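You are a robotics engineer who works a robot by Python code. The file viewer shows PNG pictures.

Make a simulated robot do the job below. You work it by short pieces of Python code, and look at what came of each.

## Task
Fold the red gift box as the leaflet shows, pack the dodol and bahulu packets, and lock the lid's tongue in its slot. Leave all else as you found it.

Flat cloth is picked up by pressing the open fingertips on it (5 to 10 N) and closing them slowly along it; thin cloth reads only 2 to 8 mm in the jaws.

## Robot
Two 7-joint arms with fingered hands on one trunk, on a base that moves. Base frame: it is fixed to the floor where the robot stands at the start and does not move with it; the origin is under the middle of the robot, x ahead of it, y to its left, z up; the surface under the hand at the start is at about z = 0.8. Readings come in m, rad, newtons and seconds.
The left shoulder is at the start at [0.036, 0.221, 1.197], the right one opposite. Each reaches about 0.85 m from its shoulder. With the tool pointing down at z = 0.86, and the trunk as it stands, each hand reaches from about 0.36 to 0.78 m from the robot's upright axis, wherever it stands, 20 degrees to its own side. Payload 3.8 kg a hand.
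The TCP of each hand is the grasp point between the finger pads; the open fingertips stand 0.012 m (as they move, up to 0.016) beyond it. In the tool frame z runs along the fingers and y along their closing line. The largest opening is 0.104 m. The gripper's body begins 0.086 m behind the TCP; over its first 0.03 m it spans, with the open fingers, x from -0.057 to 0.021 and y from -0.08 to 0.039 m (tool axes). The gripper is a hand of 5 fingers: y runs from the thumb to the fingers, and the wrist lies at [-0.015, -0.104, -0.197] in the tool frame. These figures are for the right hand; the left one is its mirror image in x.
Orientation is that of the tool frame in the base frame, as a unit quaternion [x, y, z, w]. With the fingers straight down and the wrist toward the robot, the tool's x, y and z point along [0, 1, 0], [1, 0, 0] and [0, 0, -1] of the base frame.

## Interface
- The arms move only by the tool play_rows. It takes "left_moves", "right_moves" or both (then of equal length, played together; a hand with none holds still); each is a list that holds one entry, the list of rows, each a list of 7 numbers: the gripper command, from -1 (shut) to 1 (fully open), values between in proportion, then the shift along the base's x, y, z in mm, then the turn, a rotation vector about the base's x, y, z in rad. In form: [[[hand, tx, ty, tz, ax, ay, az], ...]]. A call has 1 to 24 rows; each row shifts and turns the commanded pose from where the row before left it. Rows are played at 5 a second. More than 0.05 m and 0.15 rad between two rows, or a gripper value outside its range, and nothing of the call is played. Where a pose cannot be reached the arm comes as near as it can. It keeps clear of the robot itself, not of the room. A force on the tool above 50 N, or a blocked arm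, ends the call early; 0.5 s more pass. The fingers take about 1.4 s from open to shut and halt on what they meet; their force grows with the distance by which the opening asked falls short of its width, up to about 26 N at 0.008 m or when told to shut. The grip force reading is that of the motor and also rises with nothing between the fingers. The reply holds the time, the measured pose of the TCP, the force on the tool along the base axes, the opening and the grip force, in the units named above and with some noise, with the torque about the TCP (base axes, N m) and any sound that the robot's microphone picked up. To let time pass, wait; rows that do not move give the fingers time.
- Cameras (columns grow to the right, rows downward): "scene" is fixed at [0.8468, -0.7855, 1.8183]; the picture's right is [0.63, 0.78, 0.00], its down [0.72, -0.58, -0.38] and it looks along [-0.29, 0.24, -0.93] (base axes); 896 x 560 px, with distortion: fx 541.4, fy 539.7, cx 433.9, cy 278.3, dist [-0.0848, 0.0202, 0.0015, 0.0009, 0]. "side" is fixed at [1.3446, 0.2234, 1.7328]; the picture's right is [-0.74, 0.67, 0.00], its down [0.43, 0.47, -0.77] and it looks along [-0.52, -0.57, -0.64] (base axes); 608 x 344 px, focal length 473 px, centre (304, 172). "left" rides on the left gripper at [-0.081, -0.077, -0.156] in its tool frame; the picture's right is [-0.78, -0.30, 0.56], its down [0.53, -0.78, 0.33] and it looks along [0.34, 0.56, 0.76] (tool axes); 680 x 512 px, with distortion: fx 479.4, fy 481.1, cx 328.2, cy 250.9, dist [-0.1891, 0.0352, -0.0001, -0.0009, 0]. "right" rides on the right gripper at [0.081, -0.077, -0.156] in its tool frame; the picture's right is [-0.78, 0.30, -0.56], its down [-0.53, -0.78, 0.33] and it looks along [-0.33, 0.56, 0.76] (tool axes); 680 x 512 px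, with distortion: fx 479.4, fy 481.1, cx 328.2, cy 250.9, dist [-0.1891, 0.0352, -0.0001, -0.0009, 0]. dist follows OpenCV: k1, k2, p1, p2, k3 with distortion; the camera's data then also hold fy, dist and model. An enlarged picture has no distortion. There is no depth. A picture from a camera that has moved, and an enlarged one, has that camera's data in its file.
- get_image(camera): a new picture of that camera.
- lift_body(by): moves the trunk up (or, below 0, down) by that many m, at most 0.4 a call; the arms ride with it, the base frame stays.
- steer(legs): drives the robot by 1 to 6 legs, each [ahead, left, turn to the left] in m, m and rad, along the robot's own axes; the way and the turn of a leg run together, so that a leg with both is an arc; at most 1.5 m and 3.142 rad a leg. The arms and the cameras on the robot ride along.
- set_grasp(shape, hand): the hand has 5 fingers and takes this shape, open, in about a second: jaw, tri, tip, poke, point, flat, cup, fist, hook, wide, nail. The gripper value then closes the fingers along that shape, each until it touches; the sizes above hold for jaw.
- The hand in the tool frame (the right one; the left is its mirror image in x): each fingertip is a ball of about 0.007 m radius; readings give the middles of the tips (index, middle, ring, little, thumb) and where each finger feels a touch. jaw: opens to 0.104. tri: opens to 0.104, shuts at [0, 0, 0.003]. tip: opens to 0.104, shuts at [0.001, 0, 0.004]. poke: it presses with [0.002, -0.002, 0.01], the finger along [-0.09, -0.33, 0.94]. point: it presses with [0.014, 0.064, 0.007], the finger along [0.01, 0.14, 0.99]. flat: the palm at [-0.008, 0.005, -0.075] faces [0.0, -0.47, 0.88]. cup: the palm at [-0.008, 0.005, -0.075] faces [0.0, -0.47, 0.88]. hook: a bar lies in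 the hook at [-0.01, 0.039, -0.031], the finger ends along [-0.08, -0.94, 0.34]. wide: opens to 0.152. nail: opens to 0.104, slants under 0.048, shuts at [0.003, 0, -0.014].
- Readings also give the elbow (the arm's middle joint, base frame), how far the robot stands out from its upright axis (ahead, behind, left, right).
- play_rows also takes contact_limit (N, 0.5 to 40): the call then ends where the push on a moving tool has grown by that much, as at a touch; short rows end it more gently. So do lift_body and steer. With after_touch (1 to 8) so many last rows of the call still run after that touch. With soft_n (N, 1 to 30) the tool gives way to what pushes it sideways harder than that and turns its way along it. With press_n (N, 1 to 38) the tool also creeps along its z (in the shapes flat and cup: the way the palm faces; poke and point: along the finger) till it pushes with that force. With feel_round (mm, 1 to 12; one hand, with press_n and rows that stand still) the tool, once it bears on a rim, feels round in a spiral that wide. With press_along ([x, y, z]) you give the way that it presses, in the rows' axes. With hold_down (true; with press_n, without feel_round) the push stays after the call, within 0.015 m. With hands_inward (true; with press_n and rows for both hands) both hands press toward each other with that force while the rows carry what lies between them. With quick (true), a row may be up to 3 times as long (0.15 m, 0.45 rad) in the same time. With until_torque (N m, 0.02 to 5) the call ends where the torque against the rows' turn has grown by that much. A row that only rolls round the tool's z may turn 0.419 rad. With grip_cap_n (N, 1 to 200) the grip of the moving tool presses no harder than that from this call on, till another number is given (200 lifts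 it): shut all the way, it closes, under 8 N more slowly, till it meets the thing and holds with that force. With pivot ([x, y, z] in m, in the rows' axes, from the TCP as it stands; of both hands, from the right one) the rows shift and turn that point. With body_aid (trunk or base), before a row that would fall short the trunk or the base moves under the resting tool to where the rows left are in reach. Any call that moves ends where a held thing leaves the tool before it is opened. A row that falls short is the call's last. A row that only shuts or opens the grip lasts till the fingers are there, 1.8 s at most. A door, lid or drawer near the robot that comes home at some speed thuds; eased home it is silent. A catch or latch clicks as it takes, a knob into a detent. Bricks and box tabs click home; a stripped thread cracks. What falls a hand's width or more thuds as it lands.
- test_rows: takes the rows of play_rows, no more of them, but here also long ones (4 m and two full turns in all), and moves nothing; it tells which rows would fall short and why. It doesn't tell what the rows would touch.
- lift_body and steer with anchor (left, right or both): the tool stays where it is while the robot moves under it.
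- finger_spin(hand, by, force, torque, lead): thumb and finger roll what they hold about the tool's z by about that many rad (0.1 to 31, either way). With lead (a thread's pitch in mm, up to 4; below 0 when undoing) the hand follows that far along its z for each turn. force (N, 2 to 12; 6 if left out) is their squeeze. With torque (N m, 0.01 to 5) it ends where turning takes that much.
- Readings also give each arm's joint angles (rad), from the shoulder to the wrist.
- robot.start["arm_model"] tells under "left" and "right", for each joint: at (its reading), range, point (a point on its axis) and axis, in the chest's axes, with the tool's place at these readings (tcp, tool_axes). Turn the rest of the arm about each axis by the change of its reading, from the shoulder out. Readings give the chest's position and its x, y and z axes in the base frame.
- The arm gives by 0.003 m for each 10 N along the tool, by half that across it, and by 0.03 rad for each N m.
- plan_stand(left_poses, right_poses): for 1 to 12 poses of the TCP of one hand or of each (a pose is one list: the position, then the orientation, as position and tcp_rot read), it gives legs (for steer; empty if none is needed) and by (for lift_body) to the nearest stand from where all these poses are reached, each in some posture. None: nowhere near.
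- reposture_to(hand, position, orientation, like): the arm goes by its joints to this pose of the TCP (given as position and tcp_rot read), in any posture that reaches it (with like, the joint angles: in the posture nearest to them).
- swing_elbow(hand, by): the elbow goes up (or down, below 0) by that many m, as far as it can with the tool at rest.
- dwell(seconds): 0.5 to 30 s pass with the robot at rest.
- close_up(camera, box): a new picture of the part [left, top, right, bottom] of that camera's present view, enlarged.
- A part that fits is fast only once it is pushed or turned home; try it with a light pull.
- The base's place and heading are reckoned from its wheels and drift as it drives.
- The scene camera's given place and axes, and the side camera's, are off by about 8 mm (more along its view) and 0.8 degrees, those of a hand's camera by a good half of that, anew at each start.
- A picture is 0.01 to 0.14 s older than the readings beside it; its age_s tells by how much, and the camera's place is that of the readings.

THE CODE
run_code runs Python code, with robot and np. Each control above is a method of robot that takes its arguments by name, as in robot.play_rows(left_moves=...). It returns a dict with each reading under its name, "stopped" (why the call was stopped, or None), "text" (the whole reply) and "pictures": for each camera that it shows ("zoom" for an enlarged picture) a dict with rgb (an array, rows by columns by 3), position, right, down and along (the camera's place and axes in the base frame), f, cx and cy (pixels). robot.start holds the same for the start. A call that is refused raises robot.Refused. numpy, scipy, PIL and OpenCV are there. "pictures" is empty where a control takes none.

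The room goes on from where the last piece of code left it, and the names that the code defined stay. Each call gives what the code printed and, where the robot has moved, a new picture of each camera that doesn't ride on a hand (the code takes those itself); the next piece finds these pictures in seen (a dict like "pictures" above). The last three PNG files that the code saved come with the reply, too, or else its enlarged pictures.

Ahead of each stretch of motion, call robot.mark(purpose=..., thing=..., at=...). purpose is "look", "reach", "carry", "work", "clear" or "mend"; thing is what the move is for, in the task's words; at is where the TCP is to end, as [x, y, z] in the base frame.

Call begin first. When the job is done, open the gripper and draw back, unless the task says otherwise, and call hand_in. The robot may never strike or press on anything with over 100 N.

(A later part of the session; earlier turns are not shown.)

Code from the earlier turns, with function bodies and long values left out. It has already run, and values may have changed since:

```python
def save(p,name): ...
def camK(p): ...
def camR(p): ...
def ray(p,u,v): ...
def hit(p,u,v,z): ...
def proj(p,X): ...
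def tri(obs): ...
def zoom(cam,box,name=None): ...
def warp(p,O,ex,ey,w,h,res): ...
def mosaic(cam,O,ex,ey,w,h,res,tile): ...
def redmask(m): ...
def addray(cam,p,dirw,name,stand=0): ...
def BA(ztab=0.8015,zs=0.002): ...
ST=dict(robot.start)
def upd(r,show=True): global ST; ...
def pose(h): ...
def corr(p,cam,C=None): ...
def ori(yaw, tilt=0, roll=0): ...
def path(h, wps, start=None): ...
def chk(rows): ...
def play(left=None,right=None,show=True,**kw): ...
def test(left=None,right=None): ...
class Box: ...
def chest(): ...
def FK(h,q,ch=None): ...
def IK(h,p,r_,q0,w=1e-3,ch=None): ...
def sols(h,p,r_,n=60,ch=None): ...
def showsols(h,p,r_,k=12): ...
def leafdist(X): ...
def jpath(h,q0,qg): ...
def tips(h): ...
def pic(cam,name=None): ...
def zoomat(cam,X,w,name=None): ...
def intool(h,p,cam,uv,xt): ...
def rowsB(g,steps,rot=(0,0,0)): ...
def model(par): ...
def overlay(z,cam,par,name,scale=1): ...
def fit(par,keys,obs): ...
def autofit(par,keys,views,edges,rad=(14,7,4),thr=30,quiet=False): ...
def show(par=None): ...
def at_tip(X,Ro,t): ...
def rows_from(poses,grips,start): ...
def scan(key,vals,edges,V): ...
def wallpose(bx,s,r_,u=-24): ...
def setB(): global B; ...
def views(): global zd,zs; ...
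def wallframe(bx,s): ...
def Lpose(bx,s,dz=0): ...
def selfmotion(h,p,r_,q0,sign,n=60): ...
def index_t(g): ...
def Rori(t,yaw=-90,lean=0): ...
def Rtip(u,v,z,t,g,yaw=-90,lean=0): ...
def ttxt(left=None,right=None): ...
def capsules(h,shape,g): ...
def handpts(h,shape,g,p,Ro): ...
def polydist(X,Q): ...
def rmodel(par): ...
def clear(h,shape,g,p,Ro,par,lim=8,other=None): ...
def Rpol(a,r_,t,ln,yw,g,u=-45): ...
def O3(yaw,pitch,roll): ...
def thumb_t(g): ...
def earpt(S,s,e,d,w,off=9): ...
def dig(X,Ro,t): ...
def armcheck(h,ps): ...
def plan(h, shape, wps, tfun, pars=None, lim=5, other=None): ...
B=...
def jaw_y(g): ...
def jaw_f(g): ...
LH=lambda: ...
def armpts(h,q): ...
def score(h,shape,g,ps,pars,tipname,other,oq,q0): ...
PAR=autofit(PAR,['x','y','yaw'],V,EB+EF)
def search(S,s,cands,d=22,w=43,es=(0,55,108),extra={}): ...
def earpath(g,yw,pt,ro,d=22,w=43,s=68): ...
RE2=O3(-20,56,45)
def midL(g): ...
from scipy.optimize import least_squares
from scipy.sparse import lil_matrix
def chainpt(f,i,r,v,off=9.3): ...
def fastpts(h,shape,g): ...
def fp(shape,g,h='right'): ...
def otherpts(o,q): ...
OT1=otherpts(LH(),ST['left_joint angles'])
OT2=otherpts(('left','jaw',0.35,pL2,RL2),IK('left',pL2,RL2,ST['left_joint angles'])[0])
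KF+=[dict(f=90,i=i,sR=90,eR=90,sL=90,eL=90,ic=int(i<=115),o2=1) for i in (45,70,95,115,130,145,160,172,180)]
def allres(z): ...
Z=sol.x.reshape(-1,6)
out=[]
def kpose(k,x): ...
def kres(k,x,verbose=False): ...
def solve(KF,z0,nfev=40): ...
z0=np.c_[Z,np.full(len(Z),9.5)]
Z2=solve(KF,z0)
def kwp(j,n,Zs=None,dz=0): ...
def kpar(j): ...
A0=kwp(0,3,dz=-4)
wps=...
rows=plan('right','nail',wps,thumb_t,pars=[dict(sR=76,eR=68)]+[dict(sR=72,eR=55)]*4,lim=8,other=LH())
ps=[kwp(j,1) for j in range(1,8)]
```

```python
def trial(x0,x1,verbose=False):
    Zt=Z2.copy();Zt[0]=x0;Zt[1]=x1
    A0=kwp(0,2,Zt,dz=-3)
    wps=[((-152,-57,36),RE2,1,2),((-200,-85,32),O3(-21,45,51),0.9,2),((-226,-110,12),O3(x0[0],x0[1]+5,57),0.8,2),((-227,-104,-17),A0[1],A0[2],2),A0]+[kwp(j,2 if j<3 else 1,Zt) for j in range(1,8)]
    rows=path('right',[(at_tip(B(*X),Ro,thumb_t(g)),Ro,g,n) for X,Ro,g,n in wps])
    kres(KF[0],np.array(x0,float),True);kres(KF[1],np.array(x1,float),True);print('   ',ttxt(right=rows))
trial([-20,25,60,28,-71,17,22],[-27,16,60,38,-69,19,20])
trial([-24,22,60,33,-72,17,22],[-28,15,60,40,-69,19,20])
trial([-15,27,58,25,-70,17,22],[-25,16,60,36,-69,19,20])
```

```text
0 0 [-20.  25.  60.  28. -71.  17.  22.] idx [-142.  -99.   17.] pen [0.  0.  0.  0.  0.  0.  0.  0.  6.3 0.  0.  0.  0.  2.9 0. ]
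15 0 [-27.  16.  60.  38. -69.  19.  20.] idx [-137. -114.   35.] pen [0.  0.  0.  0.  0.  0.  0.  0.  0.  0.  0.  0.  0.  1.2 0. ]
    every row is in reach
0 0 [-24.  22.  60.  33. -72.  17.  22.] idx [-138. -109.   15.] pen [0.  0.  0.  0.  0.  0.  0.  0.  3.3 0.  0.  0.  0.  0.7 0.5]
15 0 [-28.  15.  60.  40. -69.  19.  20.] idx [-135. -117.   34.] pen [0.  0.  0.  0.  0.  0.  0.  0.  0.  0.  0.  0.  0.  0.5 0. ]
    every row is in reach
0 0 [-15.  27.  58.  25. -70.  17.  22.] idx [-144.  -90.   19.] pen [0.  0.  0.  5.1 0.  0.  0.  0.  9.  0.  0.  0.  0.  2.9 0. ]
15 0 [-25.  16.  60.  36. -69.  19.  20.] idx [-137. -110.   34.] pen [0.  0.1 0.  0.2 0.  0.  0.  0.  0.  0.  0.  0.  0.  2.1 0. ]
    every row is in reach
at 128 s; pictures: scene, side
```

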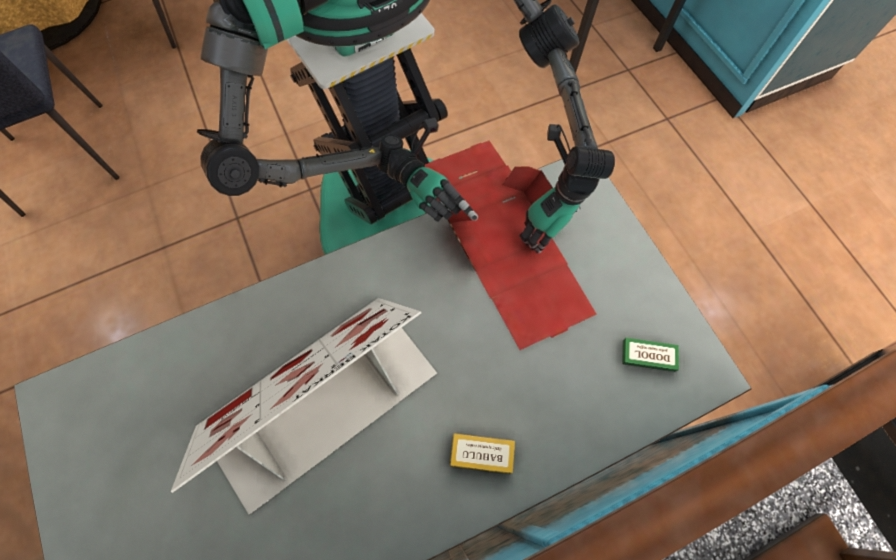

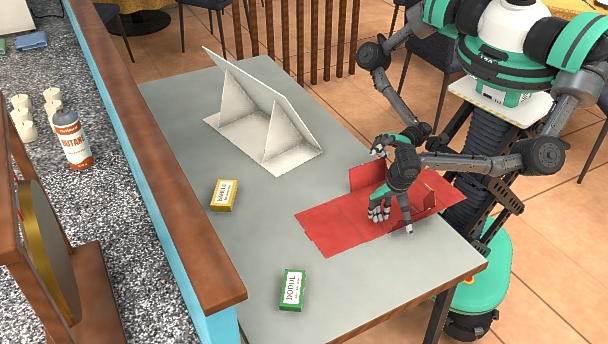

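```python
Z2[0]=[-25,25,60,36,-72,18,22];Z2[1]=[-29,16,60,40,-69,19,20]
A0=kwp(0,2,dz=-3)
wps=[((-152,-57,36),RE2,1,3),((-200,-85,32),O3(-22,45,51),0.9,3),((-226,-110,12),O3(-25,31,57),0.8,3),((-226,-102,-18),A0[1],A0[2],2),A0]
rows=plan('right','nail',wps,thumb_t,pars=[dict(sR=76,eR=68)]+[dict(sR=72,eR=55)]*4,lim=8,other=LH())
if 'every row' in ttxt(right=rows):
    robot.mark(purpose='reach',thing='front wall of the gift box',at=list(dig(A0[0],A0[1],thumb_t(A0[2]))[0]))
    r=play(right=rows)
    print(np.round([B.inv(t) for t in tips('right')],0))
    PAR.update(sR=72,eR=55)
    V=views(); show(); pr=pic('right','c.png')
```

```text
row 1 ring1-sideR:8 thb0-earR:-1
 row 2 thb0-earR:-0
 row 3 thb0-earR:1
 row 13 thb1-inner:3
(13, np.float64(20.3), np.float64(0.086)) every row is in reach
t 133.2 stopped None
  left [0.5794, -0.2599, 0.8359] F [0.6, 1.8, 12.9] T [-0.53, 0.04, 0.0] gap 0.0941 gf 0.2 q [0.962, 0.272, -0.761, 1.166, 0.935, -1.632, -1.171] elb [0.3189, -0.069, 1.0269]
  right [0.3782, -0.401, 0.796] F [0.8, 0.6, -0.6] T [-0.02, 0.05, -0.04] gap 0.0877 gf 0.1 q [0.49, 0.787, -1.686, 1.951, -1.22, -1.312, 2.887] elb [0.1123, -0.7387, 0.9848]
  > left_still pressing with: 14
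  > left_touch: [-, [0.008, 0.0581, 0.0115], -, -, -]
  > right_touch: [-, -, [-0.0312, 0.03, -0.0301], -, -]
  > right joints allow a turn about the tool's z of: [2.618, -4.887]
[[-138. -107.   13.]
 [-211. -129.    7.]
 [-215. -144.   -3.]
 [-218. -154.   -9.]
 [-221.  -70.  -28.]]
at 133 s; pictures: scene, side, a.png, b.png, c.png
```

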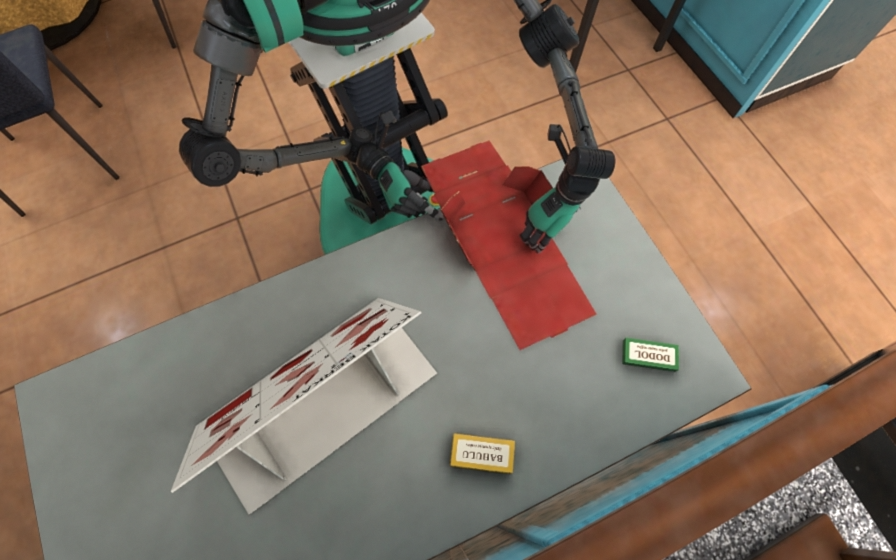

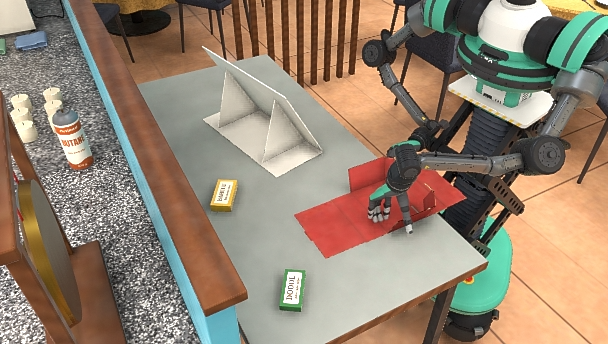

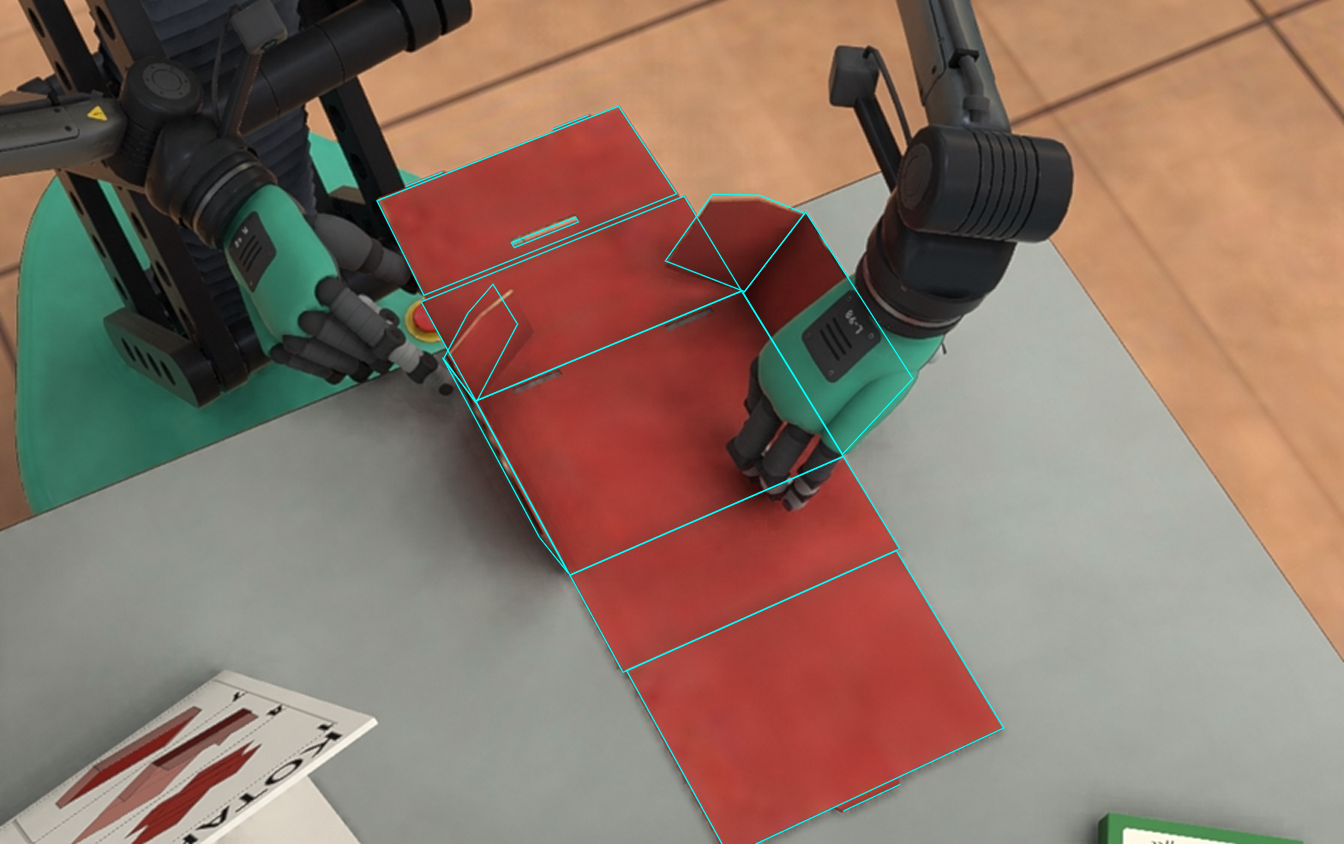

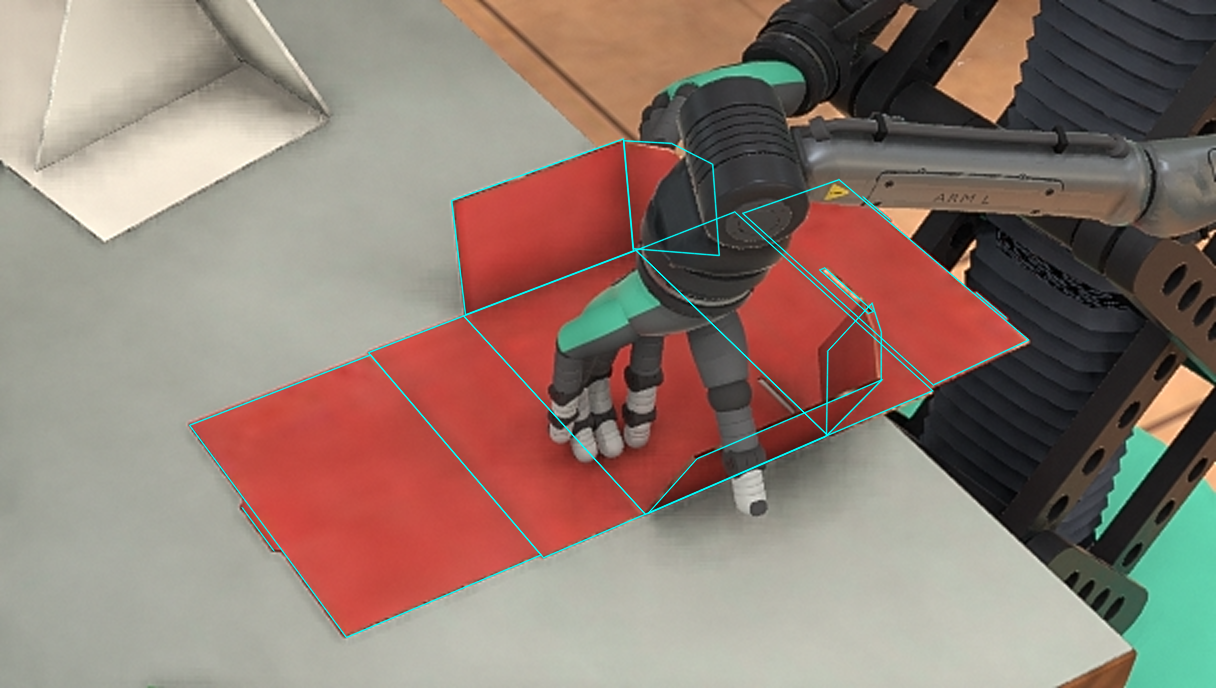

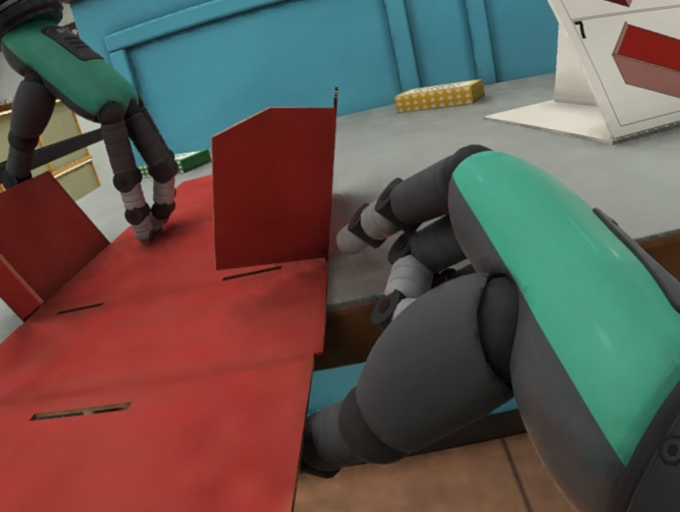

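```python
p_,r_=pose('right');print('touch at',B.inv(p_+r_.apply([-0.0312,0.03,-0.0301])).round(0),(r_*A0[1].inv()).as_rotvec(degrees=True))
PAR.update(eR=62,eL=57)
w1=kwp(1,3);w05=(A0[0]+[0,0,12],A0[1],A0[2],1)
wps=[w05,kwp(1,2),kwp(2,2),kwp(3,2),kwp(4,2),kwp(5,2)]
rows=plan('right','nail',wps,thumb_t,pars=[dict(f=6)]+[kpar(j) for j in range(1,6)],lim=8,other=LH())
if 'every row' in ttxt(right=rows) and chk(rows)[2]<=0.15:
    robot.mark(purpose='work',thing='front wall of the gift box',at=list(dig(wps[-1][0],wps[-1][1],thumb_t(wps[-1][2]))[0]))
    r=play(right=rows)
    print(np.round([B.inv(t) for t in tips('right')],0))
    V=views(); show(dict(PAR,**kpar(5))); pr=pic('right','c.png')
```

```text
touch at [-170. -143.   -4.] [ 0.33247193 -0.04610023 -0.16470674]
 row 1 thb1-inner:3
 row 2 thb0-inner:8 thb1-inner:1 thb2-inner:7
 row 3 thb0-inner:7 thb1-inner:0 thb2-inner:7
 row 4 thb0-inner:6 thb1-inner:1 thb2-inner:7
 row 5 thb0-inner:4 thb1-inner:-0 thb2-inner:8
 row 6 idx0-sideR:7 thb0-inner:3 thb1-inner:0
 row 7 idx0-sideR:6 thb0-inner:1 thb1-inner:0
 row 8 idx0-sideR:6 thb0-inner:0 thb1-inner:2
 row 9 idx0-sideR:6 thb0-inner:0 thb1-inner:5
 row 10 idx0-sideR:6 thb0-inner:0 thb1-inner:6
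 row 11 idx0-sideR:6 thb0-inner:0 thb1-inner:7
(11, np.float64(14.1), np.float64(0.097)) every row is in reach
t 135.9 stopped None
  left [0.5793, -0.26, 0.8355] F [0.5, 2.5, 12.0] T [-0.54, 0.03, 0.0] gap 0.0939 gf 0.2 q [0.962, 0.272, -0.761, 1.168, 0.935, -1.635, -1.169] elb [0.3212, -0.0699, 1.0266]
  right [0.4424, -0.4269, 0.8854] F [-0.6, -0.7, 0.7] T [0.03, -0.01, 0.05] gap 0.0881 gf 0.0 q [0.67, 0.958, -1.264, 2.346, -0.009, -1.216, 2.733] elb [0.135, -0.7801, 1.0407]
  > left_still pressing with: 14
  > left_touch: [-, [0.0081, 0.0573, 0.0109], -, -, -]
  > right_touch: [-, -, -, -, [0.0057, -0.0517, 0.0041]]
  > right joints allow a turn about the tool's z of: [1.571, -3.491]
[[ -68. -134.   64.]
 [-137. -137.  104.]
 [-151. -146.   98.]
 [-161. -156.   93.]
 [-154.  -68.  101.]]
at 138 s; pictures: scene, side, a.png, b.png, c.png
```

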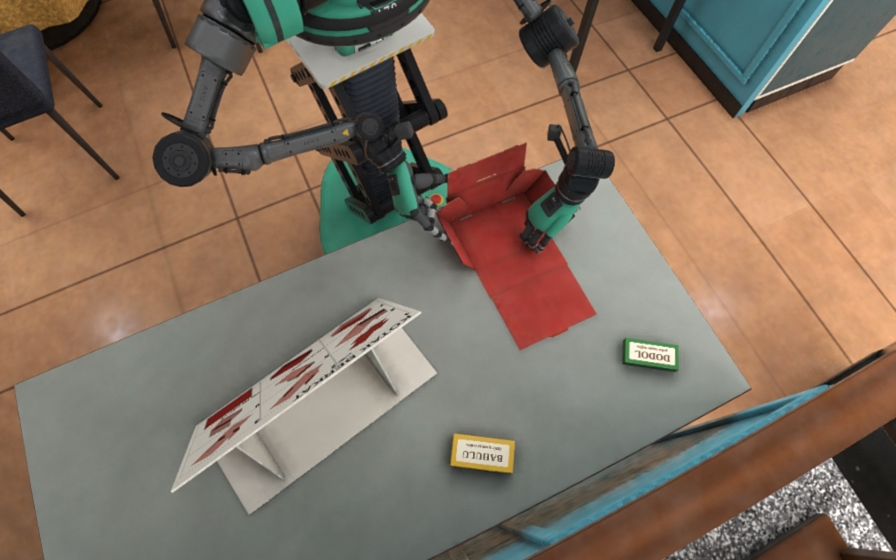

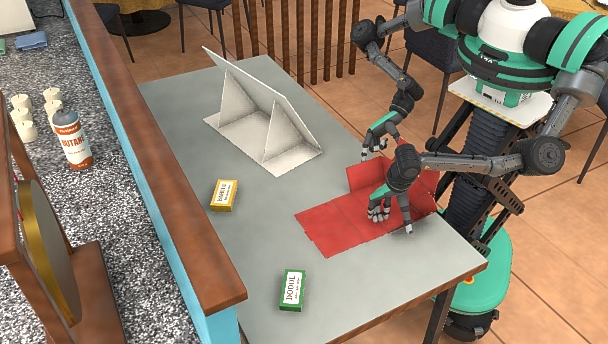

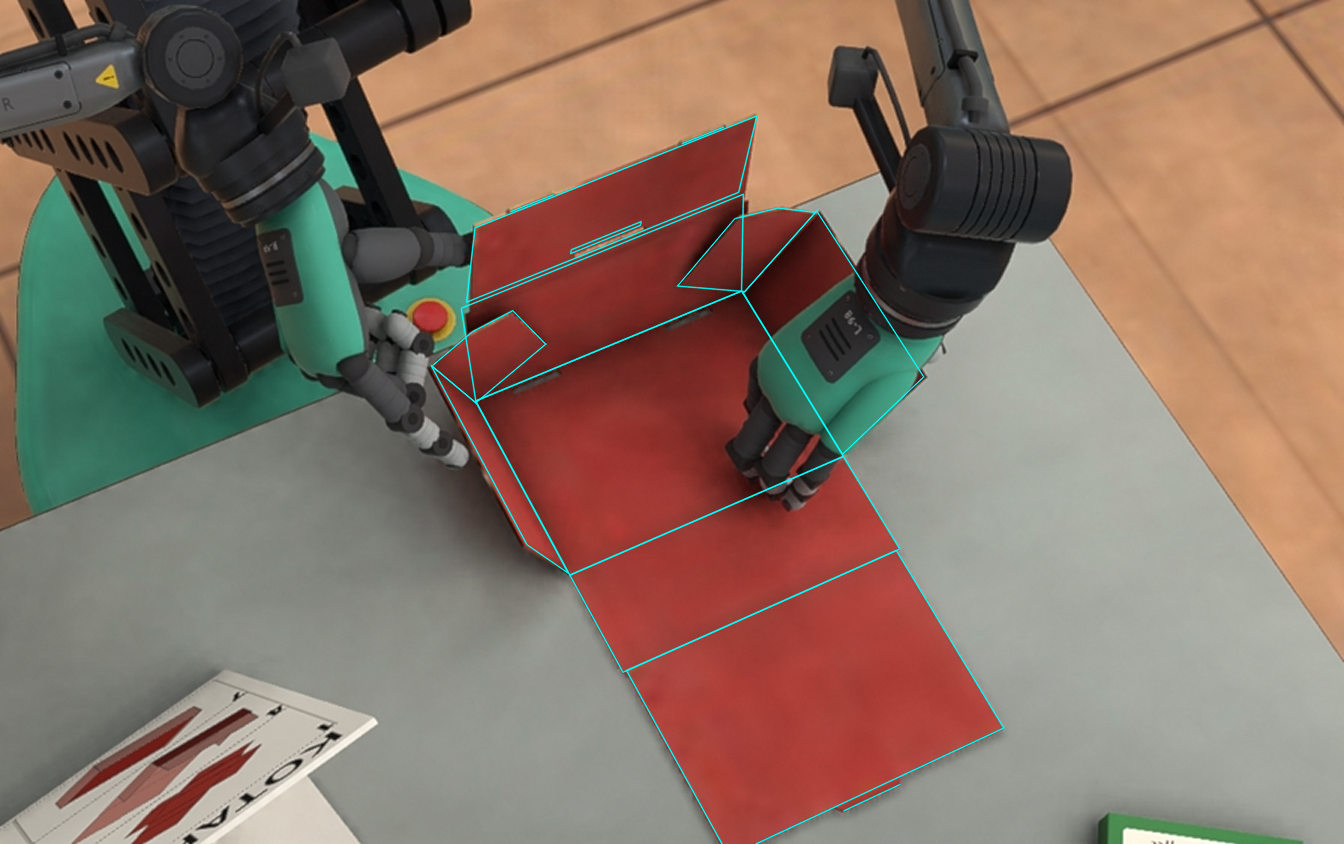

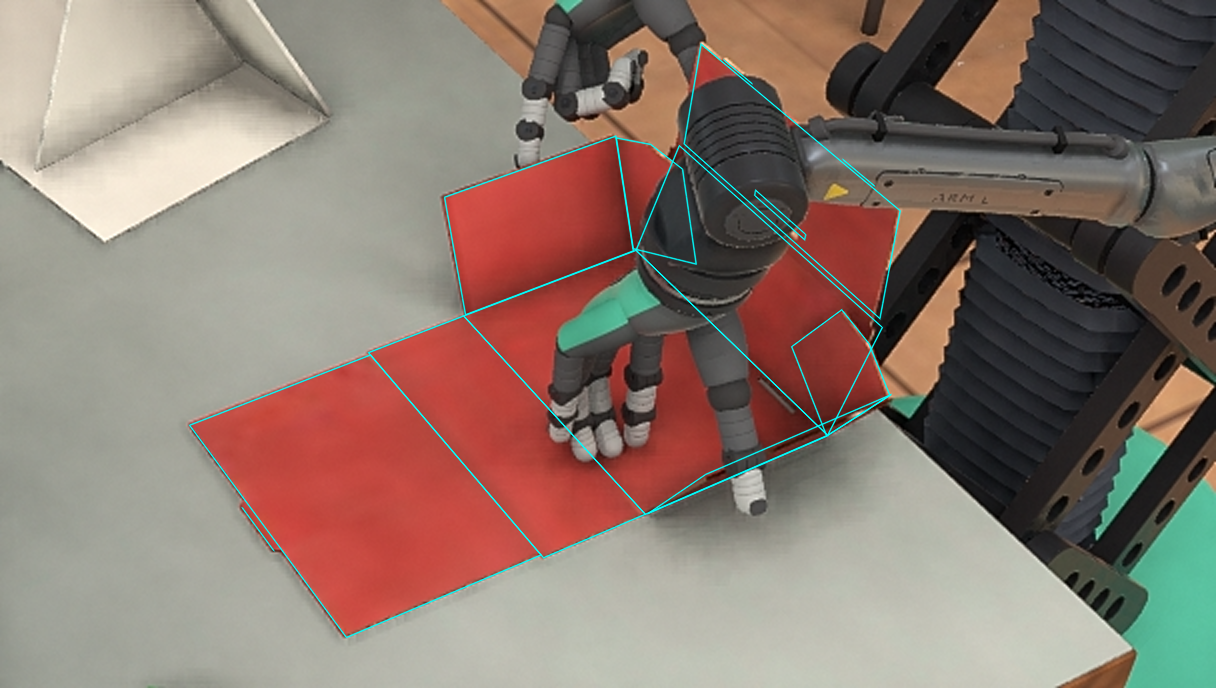

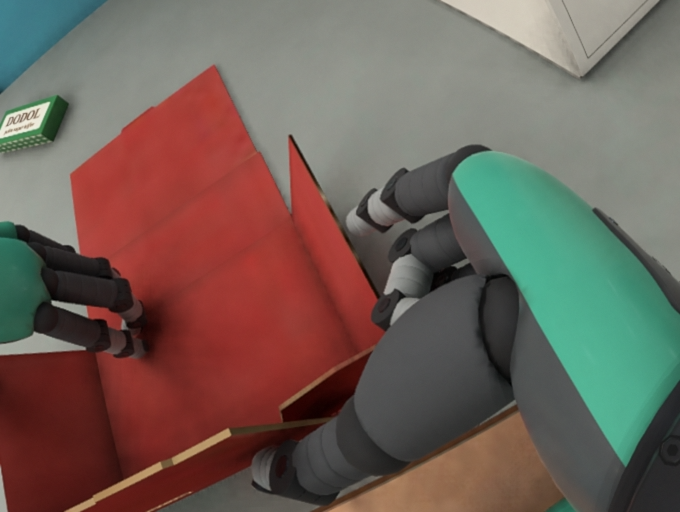

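```python
print(ST['right_fingertips'] if 'right_fingertips' in ST else [k for k in ST])
print([l for l in r['text'].split('\n') if 'fingertips' in l])
PAR.update(f=76,i=13,sR=65,sL=58,eR=84,eL=82)
wps=[kwp(6,2),kwp(7,2)]
rows=plan('right','nail',wps,thumb_t,pars=[kpar(6),kpar(7)],lim=8,other=LH())
print(Z2[5:9].round(1))
```

```text
[[-0.0005, 0.0588, 0.0015], [-0.0092, -0.004, -0.0468], [-0.025, -0.0076, -0.0547], [-0.0366, -0.008, -0.0622], [0.0012, -0.0556, 0.0022]]
['left_fingertips: [[-0.0055, 0.0551, 0.0038], [0.0116, 0.0565, 0.0028], [0.0282, 0.0557, 0.0002], [0.0426, 0.0528, -0.0168], [-0.0006, -0.0559, 0.0023]]', 'right_fingertips: [[-0.0005, 0.0588, 0.0015], [-0.0092, -0.004, -0.0468], [-0.025, -0.0076, -0.0547], [-0.0366, -0.008, -0.0622], [0.0012, -0.0556, 0.0022]]']
 row 1 idx0-sideR:2 thb0-inner:0 thb1-inner:6
 row 2 idx0-sideR:1 thb0-inner:0 thb1-inner:6
 row 3 idx0-sideR:1 thb0-inner:-1 thb1-inner:4
 row 4 idx0-sideR:1 thb0-inner:0 thb1-inner:4
(4, np.float64(12.8), np.float64(0.097)) every row is in reach
[[-37.5 -18.7  53.8  50.  -67.2  22.6   9. ]
 [-27.9 -23.1  51.6  49.1 -65.8  23.5   9.1]
 [-21.  -27.   49.2  47.2 -64.8  24.4   9.1]
 [-21.7 -29.3  46.6  46.2 -64.6  26.7   9.1]]
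at 140 s; pictures: scene, side
```

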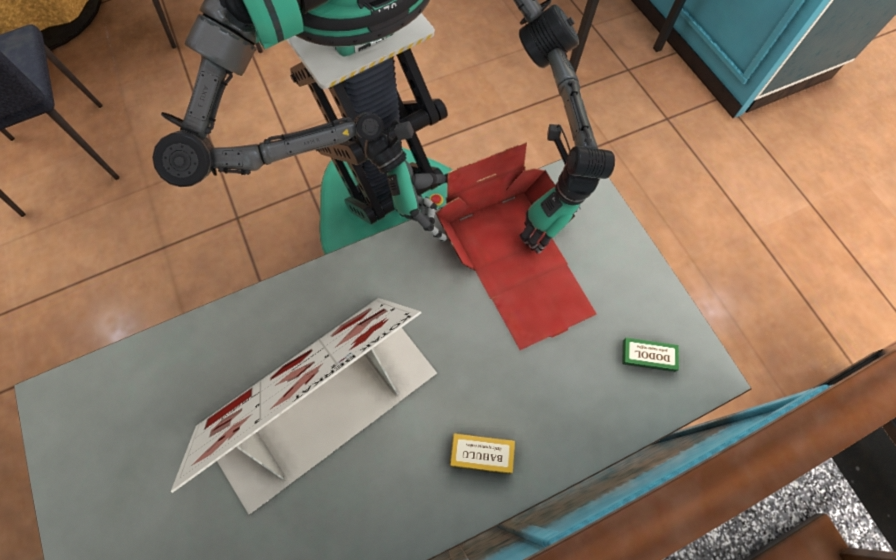

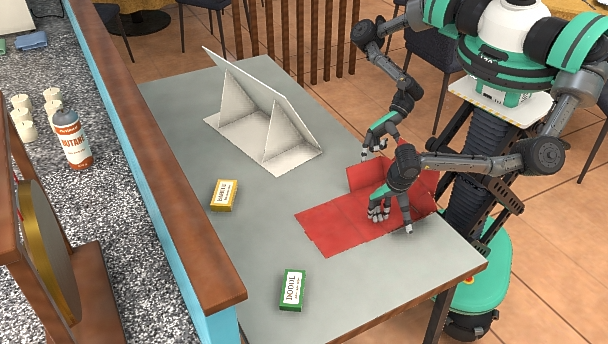

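```python
TT=np.array([0.0005,-0.0556,0.002]);IT=np.array([0,0.0575,0.0015])
def two(T,vI,zI,roll,L=113.1):
    T=np.array(T,float);dv=vI-T[1];dz=zI-T[2];du=np.sqrt(L*L-dv*dv-dz*dz)
    return O3(np.degrees(np.arctan2(dv,du)),np.degrees(np.arcsin(dz/L)),roll),T[0]+du
T6=chainpt(83,17,23.5,-66,9);T7=chainpt(88,19,24.5,-65,9)
R6,u6=two(T6,-116,58,51);R7,u7=two(T7,-101,55,49);print(T6.round(),T7.round(),u6,u7)
wps=[(T6,R6,1,2),(T7,R7,1,3)]
rows=plan('right','nail',wps,lambda g:TT,pars=[dict(f=83,i=17,sR=75,eR=88),dict(f=88,i=19,sR=90,eR=90)],lim=6,other=LH())
if 'every row' in ttxt(right=rows) and chk(rows)[2]<=0.15:
    robot.mark(purpose='work',thing='front wall and right side wall of the gift box',at=list(dig(T7,R7,TT)[0]))
    r=play(right=rows)
    print(np.round([B.inv(t) for t in tips('right')],1),ST['right_fingertips'])
    PAR.update(f=88,i=19,sR=90,eR=90,sL=57,eL=89)
    V=views(); show(); pr=pic('right','c.png')
```

```text
[-140.  -66.  104.] [-130.  -65.  106.] -50.089353453340806 -35.75215721559414
 row 1 idx0-sideR:2 thb0-inner:2
 row 2 idx0-sideR:1 thb0-inner:4
 row 3 idx0-sideR:1 thb0-inner:3
 row 4 idx0-sideR:1 thb0-inner:2 thb1-inner:5
 row 5 idx0-sideR:1 thb0-inner:4 thb1-inner:6
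(5, np.float64(10.6), np.float64(0.097)) every row is in reach
t 143.4 stopped None
  left [0.5794, -0.2605, 0.8359] F [1.1, 1.9, 14.8] T [-0.67, 0.05, 0.02] gap 0.0945 gf 0.2 q [0.958, 0.272, -0.761, 1.166, 0.935, -1.628, -1.171] elb [0.32, -0.0677, 1.0325]
  right [0.4747, -0.4169, 0.8834] F [-2.0, -0.5, 0.3] T [-0.02, -0.04, 0.0] gap 0.0851 gf 0.1 q [0.885, 0.995, -1.264, 2.15, 0.585, -0.88, 2.292] elb [0.1601, -0.7895, 1.0762]
  > left_still pressing with: 14
  > left_touch: [-, [0.0077, 0.0569, 0.0111], -, -, -]
  > right_touch: [[0.0026, 0.0559, 0.007], -, -, -, [0.004, -0.0499, 0.0011]]
  > right joints allow a turn about the tool's z of: [1.571, -6.283]
[[ -35.5 -102.    54.1]
 [ -92.4 -125.1  104.9]
 [-104.2 -138.   100.5]
 [-110.9 -149.7   97.3]
 [-130.   -64.3  106.3]] [[-0.0005, 0.0588, 0.0015], [-0.0092, -0.004, -0.0468], [-0.025, -0.0076, -0.0547], [-0.0366, -0.008, -0.0622], [0.0005, -0.0556, 0.0018]]
at 145 s; pictures: scene, side, a.png, b.png, c.png
```

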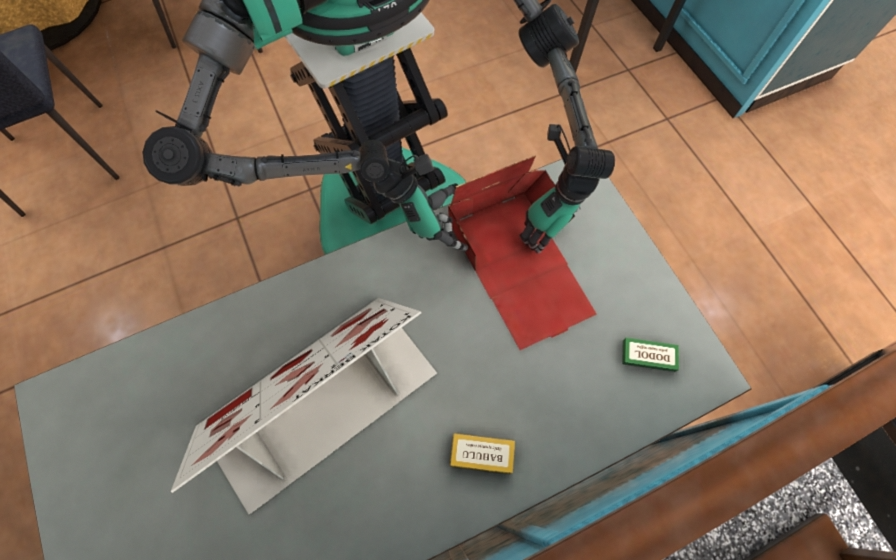

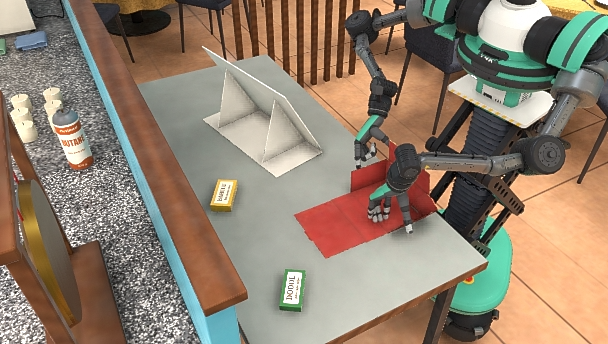

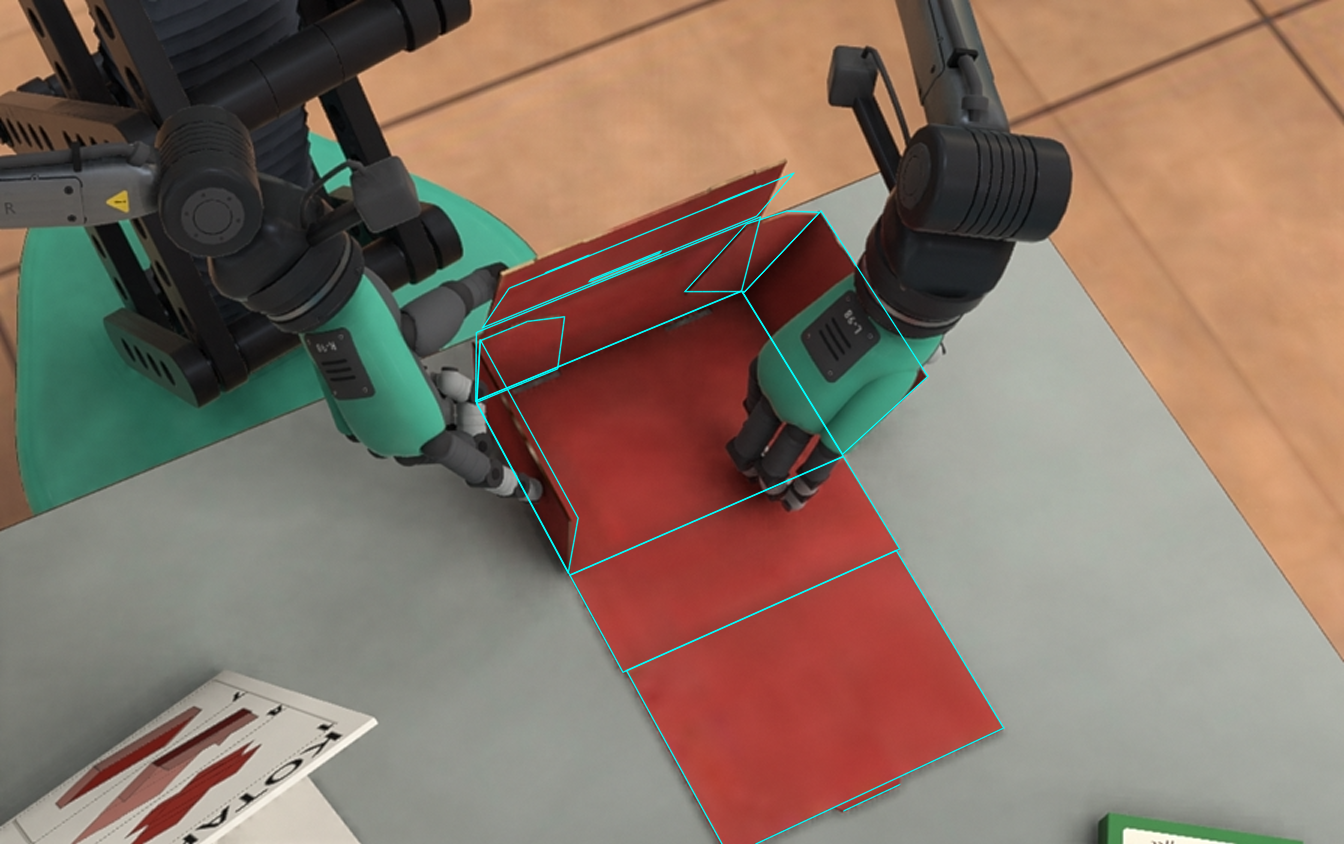

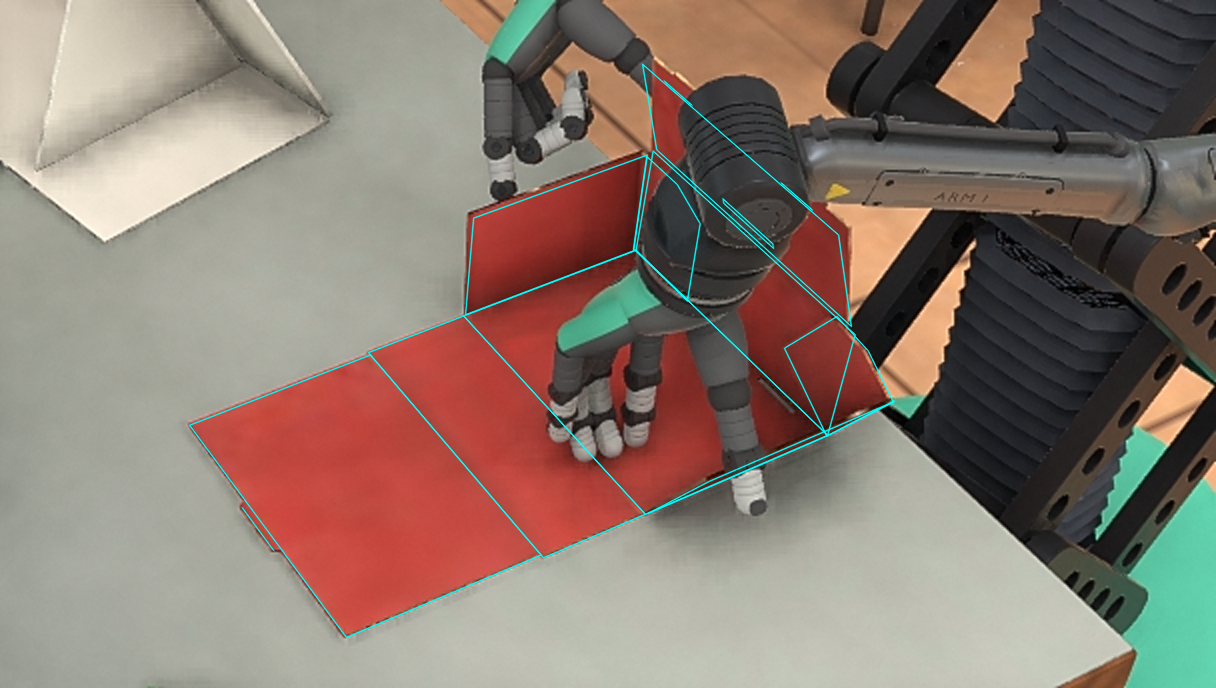

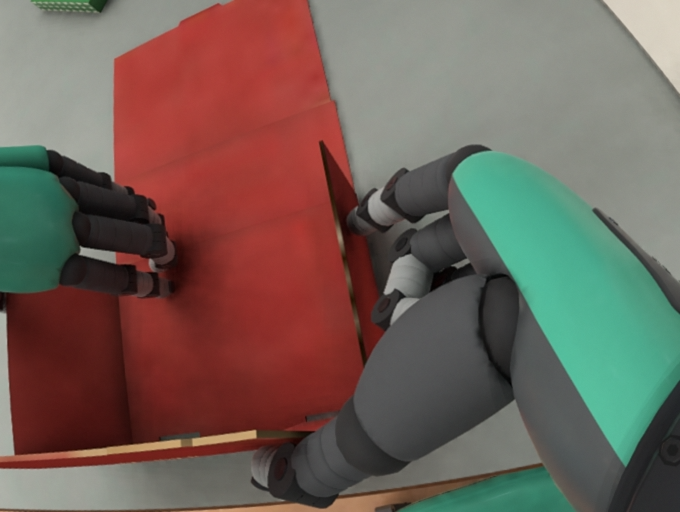

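```python
def lefttip(g): return np.array([0.0116,np.interp(g,[-1,1],[0.007,0.059])+0.0014,0.0028])
pl,Rl=pose('left');F0=pl+Rl.apply(lefttip(0.85));print(B.inv(F0))
def lrows(pts):
    ps=[];gs=[]
    for pt,ro,g in pts:
        Ro=O3(-90,pt,ro);ps.append((F0-Ro.apply(lefttip(g)),Ro));gs.append(g)
    return rows_from(ps,gs,pose('left')),ps
rows,ps=lrows([(-26.3-k*1.5,-0.3*k,0.85-k*0.0625) for k in range(1,5)])
print(np.round(rows,3),ttxt(left=rows))
robot.mark(purpose='work',thing='left side wall of the gift box',at=list(ps[-1][0]))
r=play(left=rows,press_n=14,press_along=[0,0,-1],hold_down=True)
print(np.round([B.inv(t) for t in tips('left')],1),ST['left_fingertips'])
PAR.update(f=89,i=11,sR=87,sL=75)
V=views(); show(); pr=pic('left','c.png')
```

```text
[-8.83526787 42.47893389  9.2486641 ]
[[ 7.880e-01 -8.520e-01 -3.363e+00  2.972e+00  7.300e-02 -4.000e-03
   8.000e-03]
 [ 7.250e-01 -5.180e-01 -2.137e+00  4.840e-01  2.700e-02 -2.000e-03
   3.000e-03]
 [ 6.620e-01 -5.160e-01 -2.130e+00  3.880e-01  2.600e-02 -2.000e-03
   3.000e-03]
 [ 6.000e-01 -5.130e-01 -2.118e+00  2.940e-01  2.600e-02 -2.000e-03
   3.000e-03]] every row is in reach
t 148.7 stopped None
  left [0.5785, -0.2679, 0.8385] F [0.7, 2.5, 14.9] T [-0.04, -0.01, 0.08] gap 0.0883 gf 10.0 q [1.023, 0.195, -0.859, 1.101, 0.826, -1.689, -1.084] elb [0.3309, -0.0932, 1.0383]
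  right [0.4746, -0.4168, 0.8831] F [-0.1, 0.3, 0.8] T [0.02, -0.05, 0.01] gap 0.0846 gf 0.1 q [0.885, 0.995, -1.264, 2.152, 0.583, -0.881, 2.293] elb [0.1591, -0.7911, 1.0743]
  > left_still pressing with: 14
  > left_touch: [[-0.0082, 0.049, 0.0123], [0.0123, 0.048, 0.0119], -, -, [-0.0005, -0.0414, -0.0147]]
  > right_touch: [-, -, -, -, [0.0051, -0.0493, 0.0006]]
  > left joints allow a turn about the tool's z of: [0.524, -2.269]
[[-25.8  53.9   7.7]
 [ -7.8  49.2   7.2]
 [  7.4  44.3   7.3]
 [ 23.8  37.3  21.6]
 [-19.6 125.3  59.3]] [[-0.0062, 0.0427, 0.007], [0.0117, 0.047, 0.0043], [0.0268, 0.051, 0.0011], [0.0428, 0.049, -0.0152], [0.0001, -0.0453, 0.0033]]
at 151 s; pictures: scene, side, a.png, b.png, c.png
```

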